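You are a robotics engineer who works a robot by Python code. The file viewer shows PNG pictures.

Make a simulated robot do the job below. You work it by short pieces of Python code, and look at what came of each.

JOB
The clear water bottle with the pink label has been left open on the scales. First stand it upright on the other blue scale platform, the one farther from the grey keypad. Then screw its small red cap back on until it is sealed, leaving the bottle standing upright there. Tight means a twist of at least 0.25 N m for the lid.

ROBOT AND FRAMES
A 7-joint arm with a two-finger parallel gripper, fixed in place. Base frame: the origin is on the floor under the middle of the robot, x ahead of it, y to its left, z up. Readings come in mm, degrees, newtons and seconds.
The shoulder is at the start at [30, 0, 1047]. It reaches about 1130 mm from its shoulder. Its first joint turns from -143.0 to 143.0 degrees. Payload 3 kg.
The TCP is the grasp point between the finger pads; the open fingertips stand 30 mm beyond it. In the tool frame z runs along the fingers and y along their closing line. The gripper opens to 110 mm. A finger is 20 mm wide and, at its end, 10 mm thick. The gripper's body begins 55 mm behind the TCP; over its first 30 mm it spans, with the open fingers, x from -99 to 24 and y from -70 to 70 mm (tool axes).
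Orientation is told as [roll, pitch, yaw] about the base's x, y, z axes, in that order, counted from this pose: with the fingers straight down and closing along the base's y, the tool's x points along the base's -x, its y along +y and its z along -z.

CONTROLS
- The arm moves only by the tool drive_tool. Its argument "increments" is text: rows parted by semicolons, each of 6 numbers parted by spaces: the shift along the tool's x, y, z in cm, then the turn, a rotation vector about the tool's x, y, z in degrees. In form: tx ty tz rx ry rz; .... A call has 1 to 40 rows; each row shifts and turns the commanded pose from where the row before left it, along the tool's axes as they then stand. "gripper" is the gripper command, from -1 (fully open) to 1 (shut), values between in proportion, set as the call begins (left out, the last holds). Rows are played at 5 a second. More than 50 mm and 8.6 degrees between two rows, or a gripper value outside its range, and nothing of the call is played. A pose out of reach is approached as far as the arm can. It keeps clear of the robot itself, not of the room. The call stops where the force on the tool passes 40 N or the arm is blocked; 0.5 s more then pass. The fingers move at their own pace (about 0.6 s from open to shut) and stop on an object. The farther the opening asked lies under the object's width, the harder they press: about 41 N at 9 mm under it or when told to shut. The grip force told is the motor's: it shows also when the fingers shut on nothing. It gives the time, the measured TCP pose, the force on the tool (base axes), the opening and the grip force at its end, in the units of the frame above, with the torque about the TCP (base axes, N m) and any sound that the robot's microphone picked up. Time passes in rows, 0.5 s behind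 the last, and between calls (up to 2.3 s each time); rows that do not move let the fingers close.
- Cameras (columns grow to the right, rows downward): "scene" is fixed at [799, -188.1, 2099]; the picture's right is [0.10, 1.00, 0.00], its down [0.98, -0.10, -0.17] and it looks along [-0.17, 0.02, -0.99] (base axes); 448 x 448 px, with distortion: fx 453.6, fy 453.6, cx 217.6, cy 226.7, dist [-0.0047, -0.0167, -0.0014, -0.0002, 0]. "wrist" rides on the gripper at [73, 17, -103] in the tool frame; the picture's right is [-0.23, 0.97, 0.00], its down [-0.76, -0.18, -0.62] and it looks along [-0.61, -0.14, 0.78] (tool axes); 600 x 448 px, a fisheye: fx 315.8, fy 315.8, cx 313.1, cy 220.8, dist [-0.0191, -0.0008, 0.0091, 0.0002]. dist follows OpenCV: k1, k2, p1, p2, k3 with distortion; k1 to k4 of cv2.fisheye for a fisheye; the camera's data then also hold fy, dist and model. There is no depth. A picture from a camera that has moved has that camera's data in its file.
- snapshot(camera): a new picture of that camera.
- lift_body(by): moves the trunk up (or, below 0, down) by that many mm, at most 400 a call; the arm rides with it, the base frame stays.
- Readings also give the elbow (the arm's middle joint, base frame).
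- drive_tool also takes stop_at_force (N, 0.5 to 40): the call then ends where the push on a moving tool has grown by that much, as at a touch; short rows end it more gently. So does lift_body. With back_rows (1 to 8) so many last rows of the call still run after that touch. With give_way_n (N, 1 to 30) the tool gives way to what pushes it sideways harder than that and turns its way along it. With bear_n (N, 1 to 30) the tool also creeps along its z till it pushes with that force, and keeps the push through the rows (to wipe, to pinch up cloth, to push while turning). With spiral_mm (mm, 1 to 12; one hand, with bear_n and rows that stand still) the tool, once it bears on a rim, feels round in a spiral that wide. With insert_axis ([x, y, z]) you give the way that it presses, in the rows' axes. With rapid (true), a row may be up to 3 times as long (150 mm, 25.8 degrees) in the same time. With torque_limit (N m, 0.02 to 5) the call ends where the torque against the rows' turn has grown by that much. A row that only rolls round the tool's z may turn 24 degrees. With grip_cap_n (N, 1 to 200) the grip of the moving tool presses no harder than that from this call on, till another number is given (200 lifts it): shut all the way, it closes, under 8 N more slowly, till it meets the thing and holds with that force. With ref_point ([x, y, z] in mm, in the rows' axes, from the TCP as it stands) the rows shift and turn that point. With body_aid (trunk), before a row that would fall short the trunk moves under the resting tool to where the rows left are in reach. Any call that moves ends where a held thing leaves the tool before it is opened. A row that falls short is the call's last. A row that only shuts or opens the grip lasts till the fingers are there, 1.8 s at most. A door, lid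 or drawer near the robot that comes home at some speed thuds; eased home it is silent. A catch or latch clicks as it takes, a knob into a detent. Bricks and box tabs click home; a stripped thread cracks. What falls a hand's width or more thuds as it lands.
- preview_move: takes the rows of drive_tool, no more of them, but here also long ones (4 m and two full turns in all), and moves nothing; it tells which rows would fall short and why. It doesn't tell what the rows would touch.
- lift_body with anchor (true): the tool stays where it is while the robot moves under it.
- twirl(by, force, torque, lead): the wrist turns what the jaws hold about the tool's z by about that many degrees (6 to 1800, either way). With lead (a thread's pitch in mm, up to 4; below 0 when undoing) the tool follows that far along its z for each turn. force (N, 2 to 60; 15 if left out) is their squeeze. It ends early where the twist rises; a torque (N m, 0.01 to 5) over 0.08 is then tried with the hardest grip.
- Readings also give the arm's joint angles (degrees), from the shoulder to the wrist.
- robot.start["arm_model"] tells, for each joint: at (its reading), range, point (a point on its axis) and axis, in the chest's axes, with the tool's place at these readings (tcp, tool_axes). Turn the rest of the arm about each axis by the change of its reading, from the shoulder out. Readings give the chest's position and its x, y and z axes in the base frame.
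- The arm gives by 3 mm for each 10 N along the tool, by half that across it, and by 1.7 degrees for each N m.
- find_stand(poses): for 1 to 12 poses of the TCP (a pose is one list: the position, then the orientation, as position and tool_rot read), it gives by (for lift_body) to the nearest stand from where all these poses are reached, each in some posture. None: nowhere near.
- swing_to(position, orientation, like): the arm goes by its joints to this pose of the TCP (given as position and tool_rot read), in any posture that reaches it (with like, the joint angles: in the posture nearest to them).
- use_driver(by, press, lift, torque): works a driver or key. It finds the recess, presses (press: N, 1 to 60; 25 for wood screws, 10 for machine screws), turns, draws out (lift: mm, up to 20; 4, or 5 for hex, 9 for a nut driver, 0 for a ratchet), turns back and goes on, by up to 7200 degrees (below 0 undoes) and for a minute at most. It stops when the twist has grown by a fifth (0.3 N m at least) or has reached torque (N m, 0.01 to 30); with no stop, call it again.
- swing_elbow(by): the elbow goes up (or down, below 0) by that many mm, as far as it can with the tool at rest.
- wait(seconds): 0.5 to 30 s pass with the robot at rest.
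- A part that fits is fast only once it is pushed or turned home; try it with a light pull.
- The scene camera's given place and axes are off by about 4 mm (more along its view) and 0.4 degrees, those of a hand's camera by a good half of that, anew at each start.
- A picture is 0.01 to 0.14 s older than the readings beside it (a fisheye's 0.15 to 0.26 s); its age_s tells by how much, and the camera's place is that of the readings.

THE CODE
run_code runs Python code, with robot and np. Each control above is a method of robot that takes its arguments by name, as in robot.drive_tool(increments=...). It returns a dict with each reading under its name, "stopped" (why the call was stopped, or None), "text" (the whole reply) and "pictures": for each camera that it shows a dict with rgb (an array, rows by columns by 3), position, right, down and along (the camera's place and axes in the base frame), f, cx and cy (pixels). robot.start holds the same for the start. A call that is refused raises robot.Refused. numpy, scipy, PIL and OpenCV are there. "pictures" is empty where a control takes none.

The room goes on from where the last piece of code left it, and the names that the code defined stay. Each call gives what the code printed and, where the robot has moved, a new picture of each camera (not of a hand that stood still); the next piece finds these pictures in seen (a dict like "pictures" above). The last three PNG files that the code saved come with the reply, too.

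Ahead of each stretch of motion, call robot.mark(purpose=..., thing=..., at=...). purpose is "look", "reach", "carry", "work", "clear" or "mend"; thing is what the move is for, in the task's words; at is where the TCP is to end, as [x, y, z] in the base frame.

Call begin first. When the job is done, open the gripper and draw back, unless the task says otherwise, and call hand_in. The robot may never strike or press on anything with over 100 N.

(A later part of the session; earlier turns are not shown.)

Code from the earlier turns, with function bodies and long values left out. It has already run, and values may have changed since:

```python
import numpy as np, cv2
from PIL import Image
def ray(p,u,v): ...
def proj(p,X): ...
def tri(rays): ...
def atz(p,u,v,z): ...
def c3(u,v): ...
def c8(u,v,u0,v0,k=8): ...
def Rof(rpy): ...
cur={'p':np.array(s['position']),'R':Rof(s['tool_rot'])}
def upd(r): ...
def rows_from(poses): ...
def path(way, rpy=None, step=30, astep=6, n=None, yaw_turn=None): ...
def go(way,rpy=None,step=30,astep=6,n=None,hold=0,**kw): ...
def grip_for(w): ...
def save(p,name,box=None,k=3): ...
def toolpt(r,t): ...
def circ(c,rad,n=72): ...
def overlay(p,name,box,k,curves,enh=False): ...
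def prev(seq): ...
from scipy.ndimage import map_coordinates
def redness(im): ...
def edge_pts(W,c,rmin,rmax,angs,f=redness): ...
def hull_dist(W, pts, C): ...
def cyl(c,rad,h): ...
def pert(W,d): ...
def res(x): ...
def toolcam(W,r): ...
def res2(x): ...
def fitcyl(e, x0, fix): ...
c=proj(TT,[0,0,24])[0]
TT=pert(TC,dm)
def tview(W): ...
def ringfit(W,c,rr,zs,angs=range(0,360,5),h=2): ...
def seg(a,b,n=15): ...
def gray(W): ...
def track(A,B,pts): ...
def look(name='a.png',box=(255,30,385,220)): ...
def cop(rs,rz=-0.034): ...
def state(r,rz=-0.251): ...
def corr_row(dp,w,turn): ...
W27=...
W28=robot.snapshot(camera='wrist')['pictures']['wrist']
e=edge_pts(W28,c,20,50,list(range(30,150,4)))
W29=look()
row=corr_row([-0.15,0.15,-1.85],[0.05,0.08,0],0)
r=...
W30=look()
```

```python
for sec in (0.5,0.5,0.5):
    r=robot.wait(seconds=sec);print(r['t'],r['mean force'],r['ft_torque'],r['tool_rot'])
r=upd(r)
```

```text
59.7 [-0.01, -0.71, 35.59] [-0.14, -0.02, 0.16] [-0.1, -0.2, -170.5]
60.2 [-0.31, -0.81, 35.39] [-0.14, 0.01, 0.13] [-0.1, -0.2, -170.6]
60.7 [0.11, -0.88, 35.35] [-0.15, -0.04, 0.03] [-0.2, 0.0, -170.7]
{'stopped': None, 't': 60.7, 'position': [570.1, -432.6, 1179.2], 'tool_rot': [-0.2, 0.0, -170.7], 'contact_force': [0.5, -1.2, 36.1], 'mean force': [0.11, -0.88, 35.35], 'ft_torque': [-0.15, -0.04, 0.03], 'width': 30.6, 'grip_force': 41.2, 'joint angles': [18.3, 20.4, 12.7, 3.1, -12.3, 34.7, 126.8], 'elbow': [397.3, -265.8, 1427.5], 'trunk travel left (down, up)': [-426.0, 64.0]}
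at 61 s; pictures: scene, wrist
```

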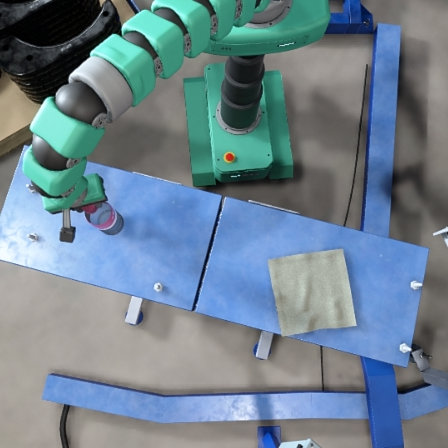

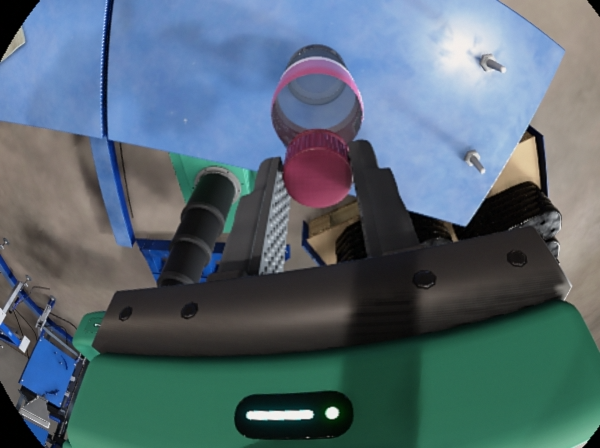

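```python
robot.mark(purpose='work',thing='small red cap',at=[570,-432.6,1179])
r=upd(robot.drive_tool(increments=corr_row([0,-0.1,-1.2],[0,0,0],0)+'; 0 0 0 0 0 0; 0 0 0 0 0 0; 0 0 0 0 0 0; 0 0 0 0 0 0',ref_point=[-0.5,-0.2,25]))
state(r)
if r['mean force'][2]<38.2:
    r=upd(robot.drive_tool(increments='; '.join(['0 0 0 0 0 4']*4),torque_limit=0.26,ref_point=[-0.5,-0.2,25]))
    state(r)
W31=look()
```

```text
{'stopped': None, 't': 61.7, 'position': [570.0, -432.6, 1179.1], 'tool_rot': [-0.2, -0.1, -170.8], 'contact_force': [0.2, -1.1, 37.5], 'mean force': [0.06, -0.82, 37.38], 'ft_torque': [-0.14, -0.02, 0.03], 'width': 30.6, 'grip_force': 40.7, 'joint angles': [18.3, 20.4, 12.7, 3.1, -12.3, 34.7, 126.9], 'elbow': [397.3, -265.8, 1427.5], "joints allow a turn about the tool's z of": [50.0, -310.0], 'trunk travel left (down, up)': [-426.0, 64.0]}
tilt dir deg [-0.13  0.18] base cop mm [0. 2.] twist 0.03
{'stopped': 'stopped in row 3: the torque grew by the amount asked; the commanded pose is now the measured one', 't': 62.6, 'position': [570.1, -433.0, 1180.5], 'tool_rot': [-0.2, 0.1, -174.2], 'contact_force': [0.0, -0.2, 6.3], 'ft_torque': [-0.02, -0.09, -0.01], 'width': 30.6, 'grip_force': 41.0, 'joint angles': [19.0, 20.2, 12.3, 3.4, -12.0, 34.4, 130.6], 'elbow': [396.8, -268.8, 1431.8], "joints allow a turn about the tool's z of": [40.0, -320.0], 'trunk travel left (down, up)': [-428.0, 62.0], 'stopped in row 3': 'the torque grew by the amount asked; the commanded pose is now the measured one'}
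tilt dir deg [0.08 0.21] base cop mm [14.  5.] twist -0.01
ring z 40.1 (array([-0.89, -0.06, 40.1 , 16.3 ,  2.  ]), 0.51)
at 63 s; pictures: scene, wrist, a.png
```

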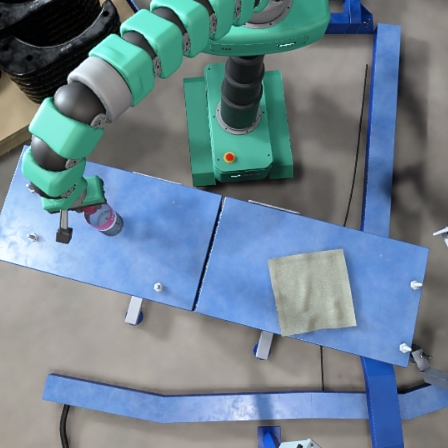

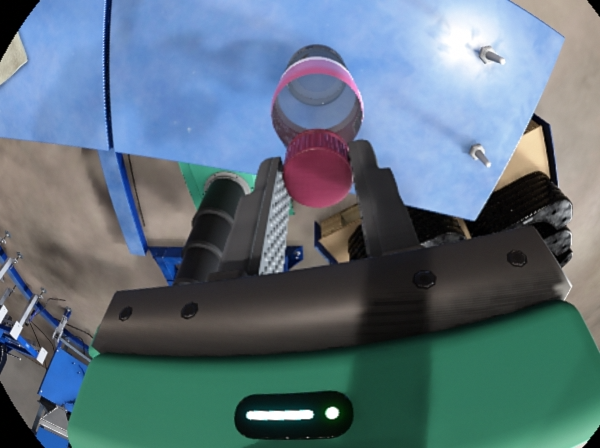

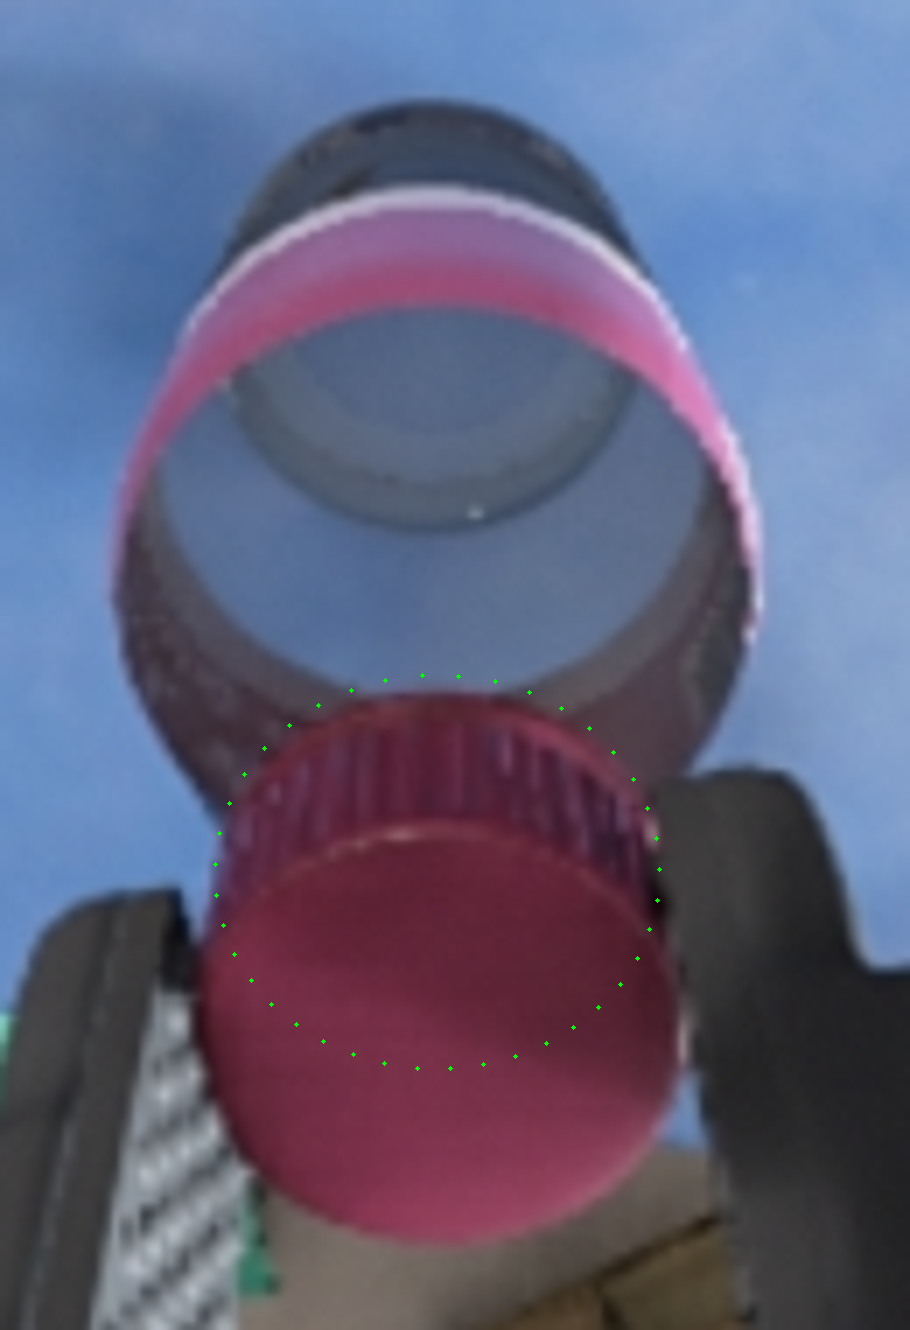

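```python
def unwrap(W,cx=-0.8,cy=-0.1,rad=33.5,z0=95,z1=175):
    a=np.radians(np.arange(-180,180,.5));z=np.arange(z0,z1,.6)
    A,Z=np.meshgrid(a,z);P=np.stack([cx+rad*np.cos(A),cy+rad*np.sin(A),Z],-1).reshape(-1,3)
    uv=proj(TT,P);im=W['rgb'].astype(float)
    return np.stack([map_coordinates(im[...,k],[uv[:,1],uv[:,0]],order=3).reshape(A.shape) for k in range(3)],-1)
U=[unwrap(W) for W in (W27,W29,W30,W31)]
im=np.vstack([np.clip(u/np.percentile(u,85),0,1)**.8*255 for u in U]).astype(np.uint8)
Image.fromarray(im).resize((im.shape[1]*2,im.shape[0]*2),Image.BICUBIC).save('a.png')
ims=[np.clip(W['rgb'][100:150,265:370].astype(float)*2,0,255).astype(np.uint8) for W in (W29,W30,W31)]
Image.fromarray(np.vstack(ims)).resize((105*10,150*10),Image.BICUBIC).save('b.png')
```

```text
at 63 s; pictures: a.png, b.png
```

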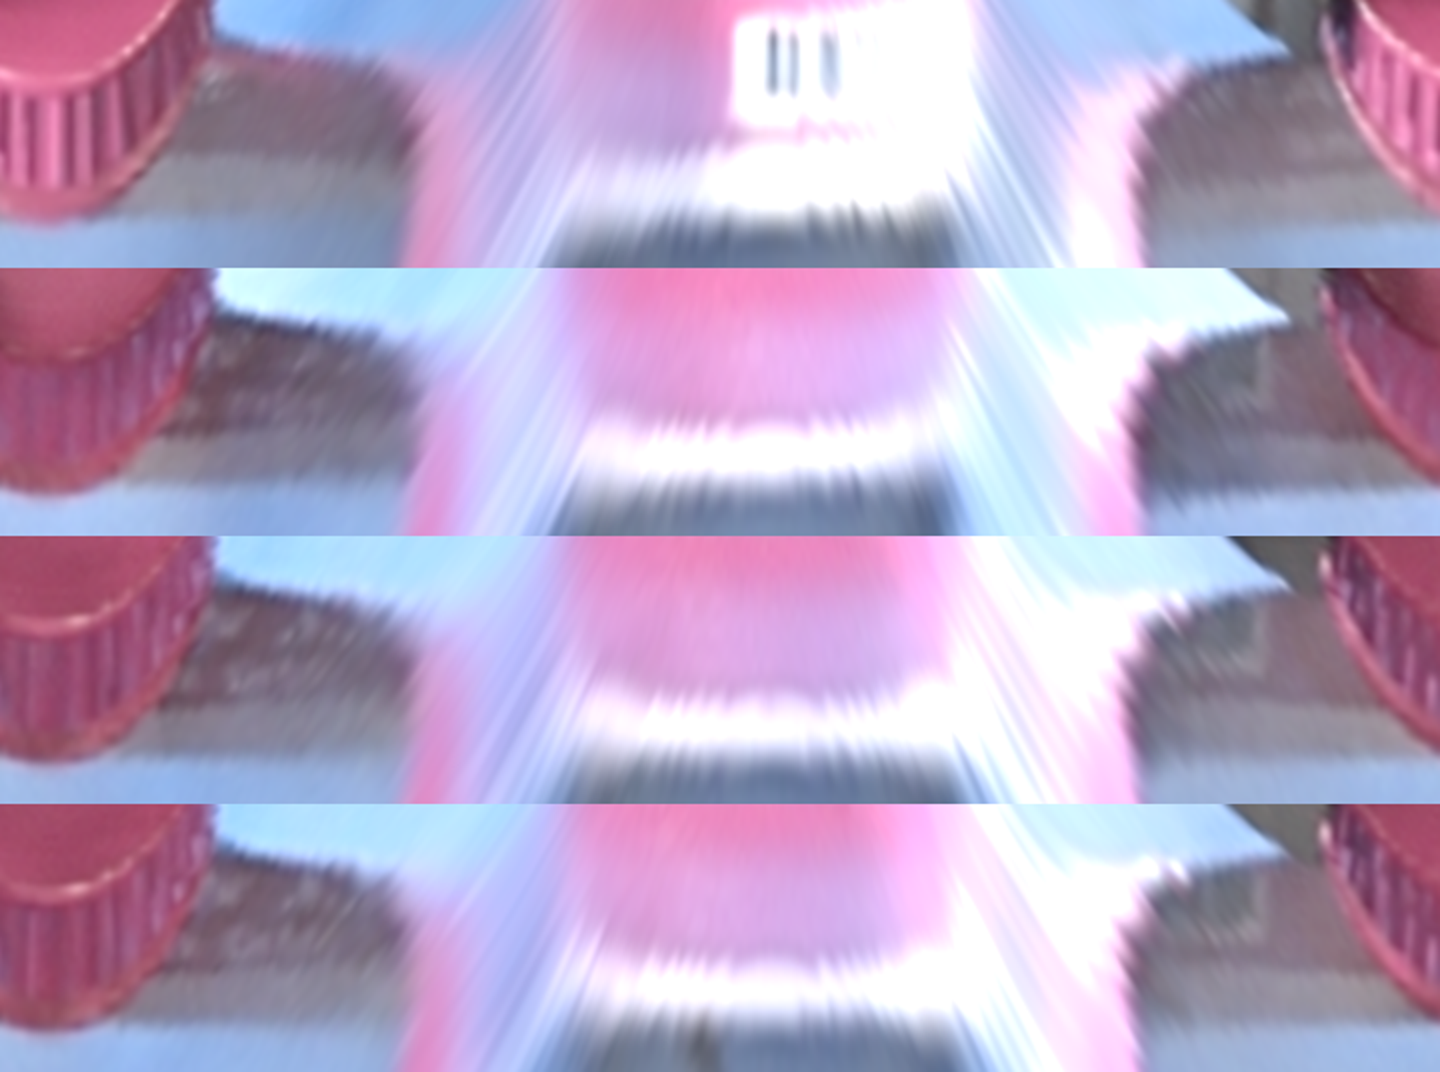

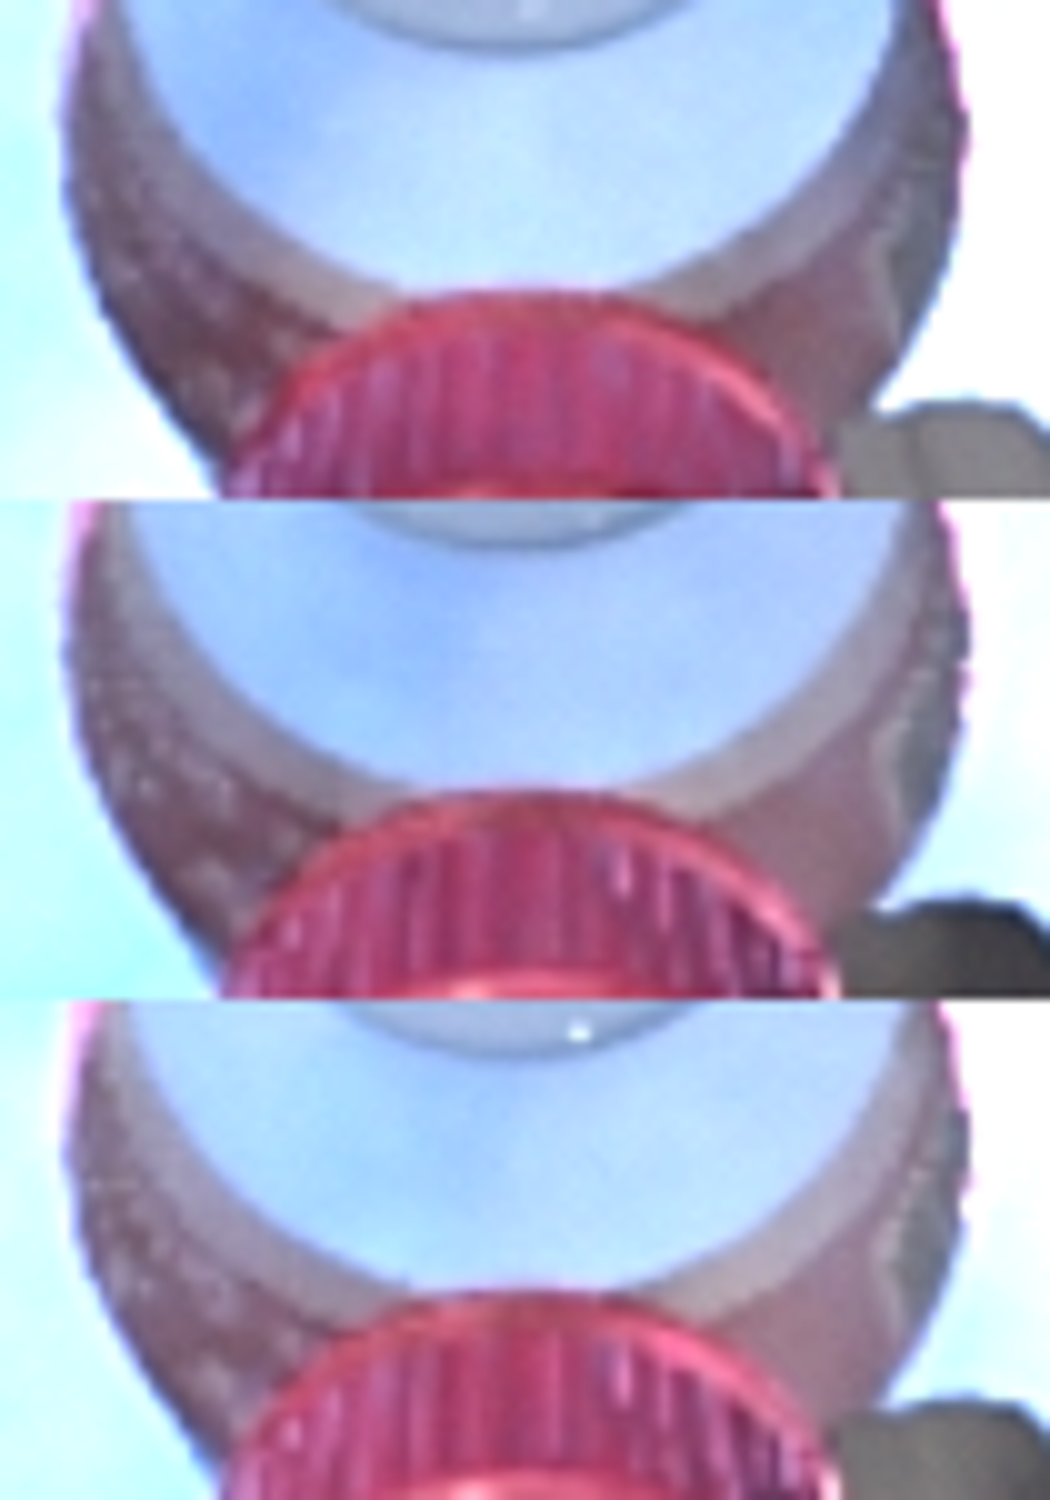

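```python
from scipy.ndimage import gaussian_filter
def shift_of(Wa,Wb,box):
    def hp(W):
        g=W['rgb'][...,1].astype(float);return gaussian_filter(g,.6)-gaussian_filter(g,2.5)
    A,B=hp(Wa),hp(Wb)
    a,z=np.meshgrid(np.radians(np.arange(box[0],box[1],.5)),np.arange(box[2],box[3],1.))
    def samp(I,da,dz):
        P=np.stack([-.8+33.5*np.cos(a+np.radians(da)),-.1+33.5*np.sin(a+np.radians(da)),z+dz],-1).reshape(-1,3);uv=proj(TT,P)
        v=map_coordinates(I,[uv[:,1],uv[:,0]],order=1);v-=v.mean();return v/np.linalg.norm(v)
    s0=samp(A,0,0)
    return max((round(float(s0@samp(B,da,dz)),2+2),round(da,2),dz) for da in np.arange(-3,3.1,.1) for dz in np.arange(-3,3.1,.5))
for nm,(Wa,Wb) in {'29-30':(W29,W30),'30-31':(W30,W31)}.items():
    print(nm,shift_of(Wa,Wb,(-126,-96,120,143)),shift_of(Wa,Wb,(120,142,120,143)))
```

```text
29-30 (0.8418, np.float64(0.3), np.float64(1.0)) (0.9659, np.float64(-1.6), np.float64(-1.5))
30-31 (0.9705, np.float64(-0.2), np.float64(0.0)) (0.9806, np.float64(0.3), np.float64(0.0))
at 63 s; pictures: none, as the robot has not moved
```

```python
robot.mark(purpose='clear',thing='clear water bottle with the pink label',at=[555,-420,1300])
r=upd(robot.drive_tool(increments='0 0 -0.25 0 0 0; 0 0 0 0 0 0; 0 0 0 0 0 0',gripper=-1))
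if r['width']>50:
    p=cur['p']
    r=go([[p[0],p[1],1250],[555,-420,1290]],None,step=30,hold=2)
W32=robot.snapshot(camera='wrist')['pictures']['wrist'];S3=robot.snapshot(camera='scene')['pictures']['scene']
save(W32,'a.png',(220,10,420,190),6);save(S3,'b.png',None,3)
```

```text
{'stopped': None, 't': 63.8, 'position': [571.8, -432.4, 1177.9], 'tool_rot': [-0.2, -0.3, -174.6], 'contact_force': [-0.6, -0.1, -0.5], 'mean force': [0.17, 0.2, -0.07], 'ft_torque': [0.02, -0.02, -0.04], 'width': 109.4, 'grip_force': 0.0, 'joint angles': [18.9, 20.3, 12.3, 3.2, -12.1, 34.6, 130.9], 'elbow': [398.0, -270.1, 1429.4], "joints allow a turn about the tool's z of": [40.0, -320.0], 'trunk travel left (down, up)': [-428.0, 62.0]}
{'stopped': None, 't': 65.2, 'position': [566.0, -427.7, 1258.6], 'tool_rot': [-0.1, -0.3, -174.6], 'contact_force': [0.0, 0.3, 0.7], 'ft_torque': [-0.04, 0.0, -0.02], 'width': 109.4, 'grip_force': 0.1, 'joint angles': [37.5, 20.4, 0.7, 0.2, -0.8, 39.4, 135.4], 'elbow': [378.8, -279.6, 1463.0], 'out of reach, approached as far as the arm can': 'row 5 (row 5: joint 6 at its end (1 is at the shoulder); short by 21.0 mm and 0.0 degrees)', "joints allow a turn about the tool's z of": [30.0, -310.0], 'trunk travel left (down, up)': [-428.0, 62.0]}
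at 65 s; pictures: scene, wrist, a.png, b.png
```

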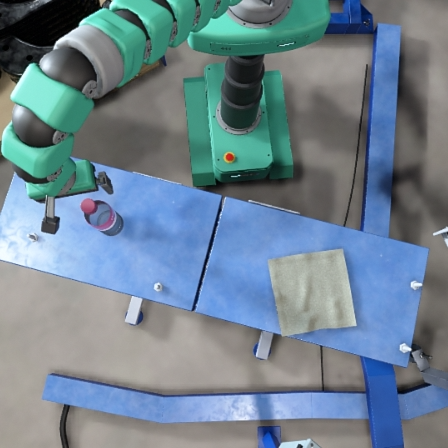

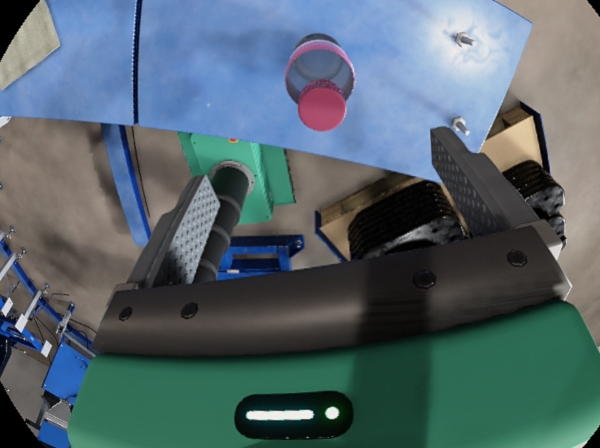

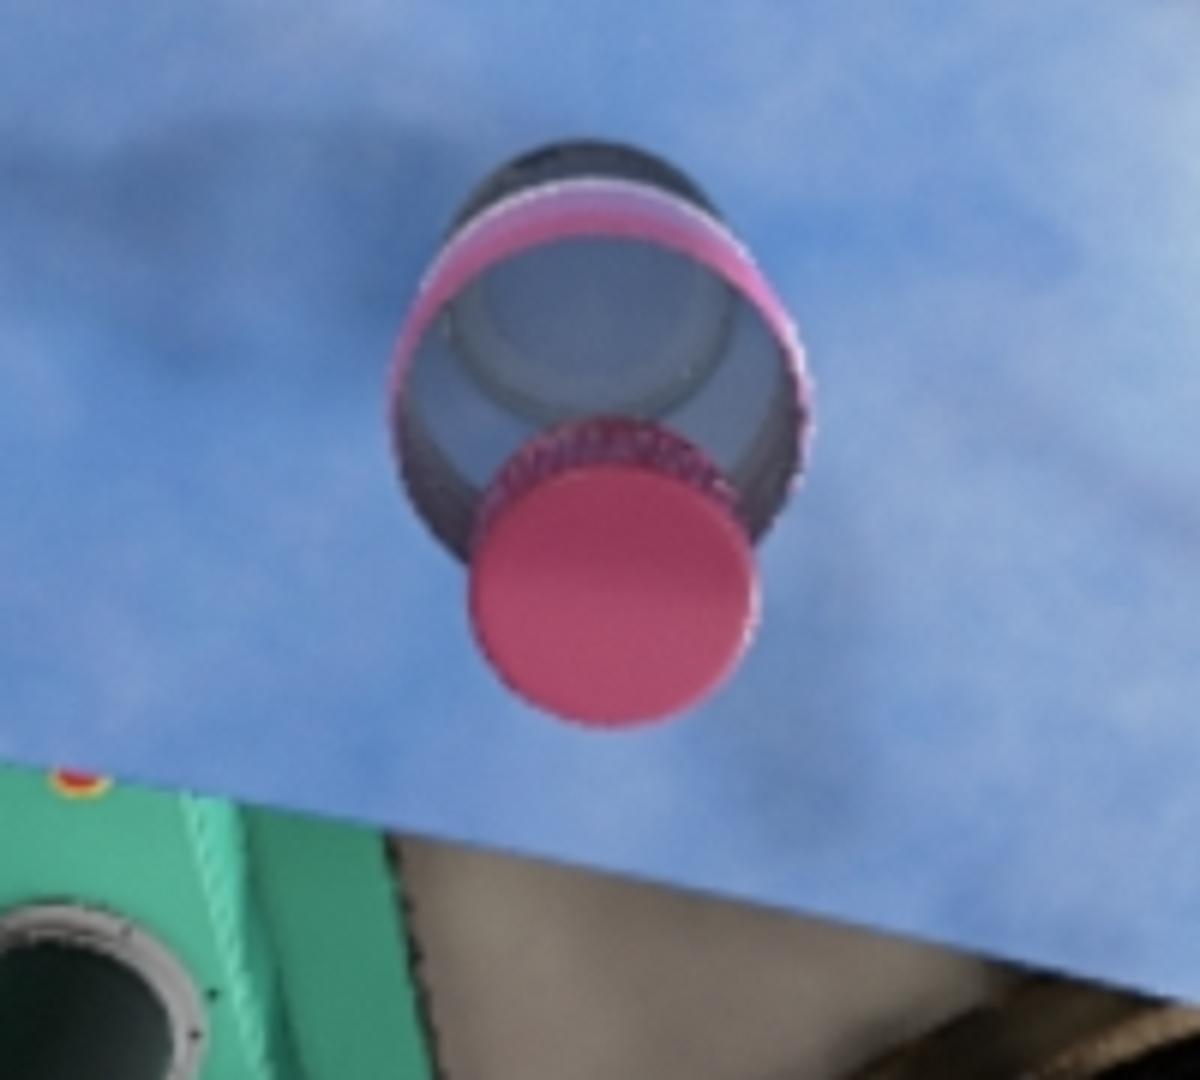

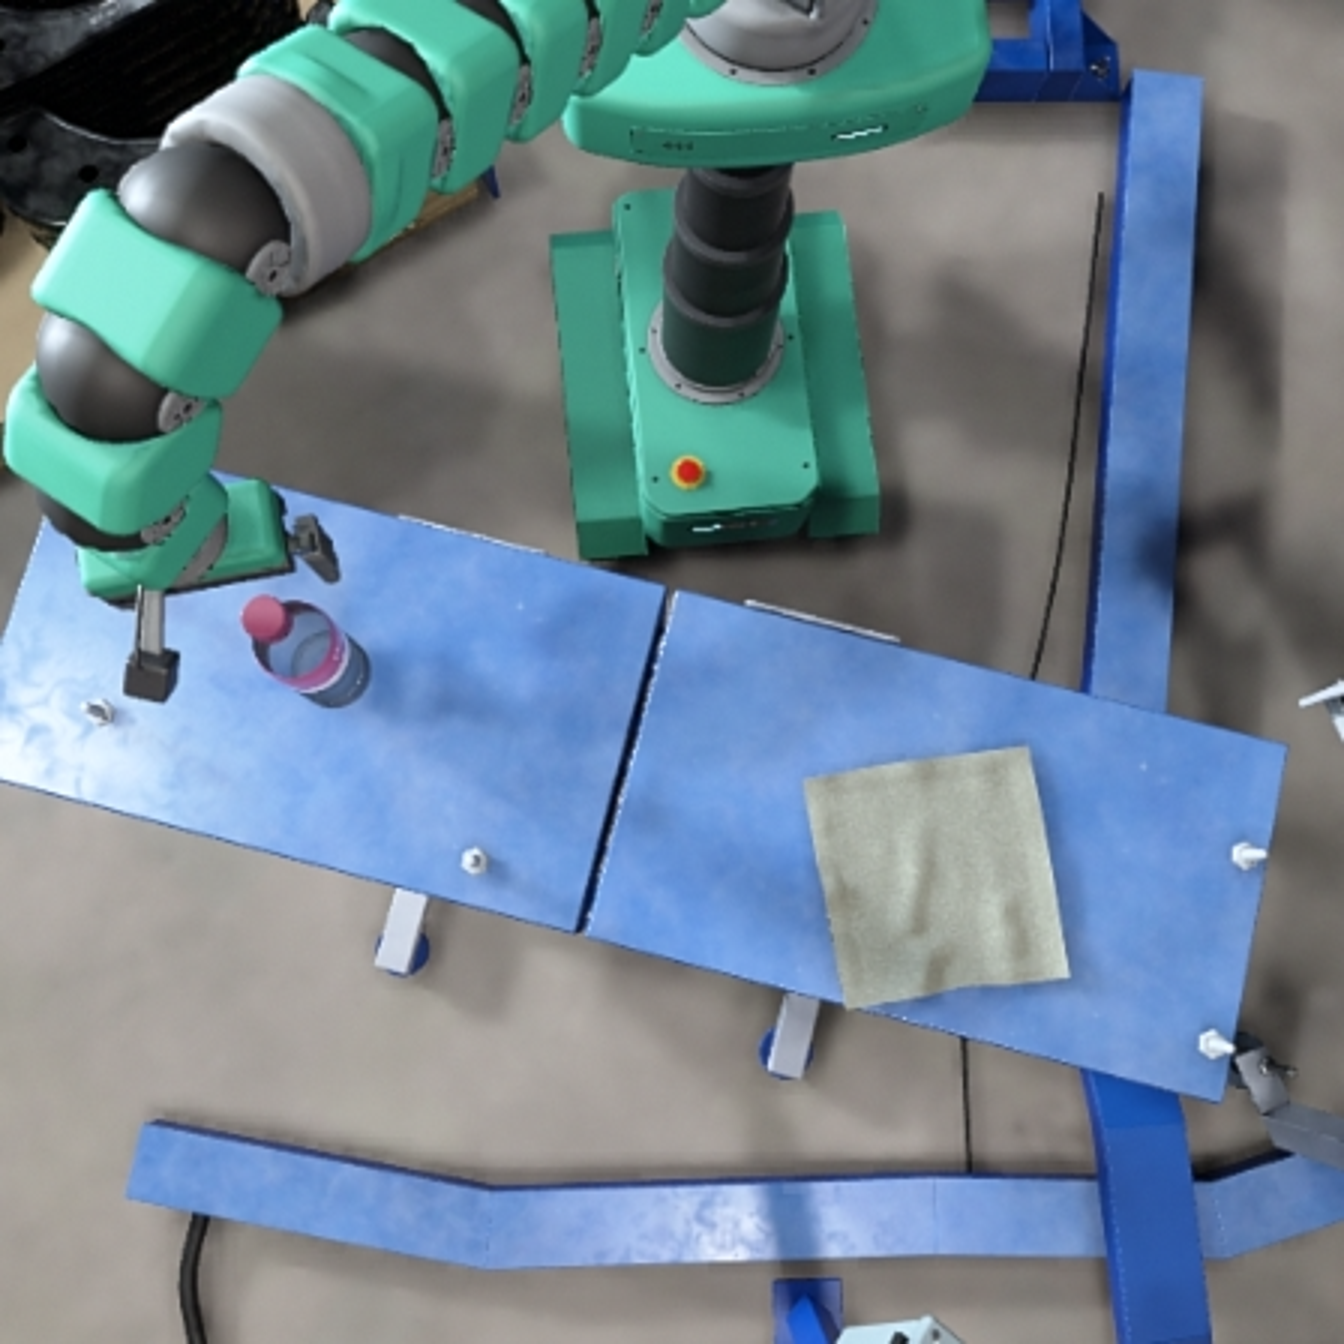

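Request:
hand_in()

```text
Handed in.
```

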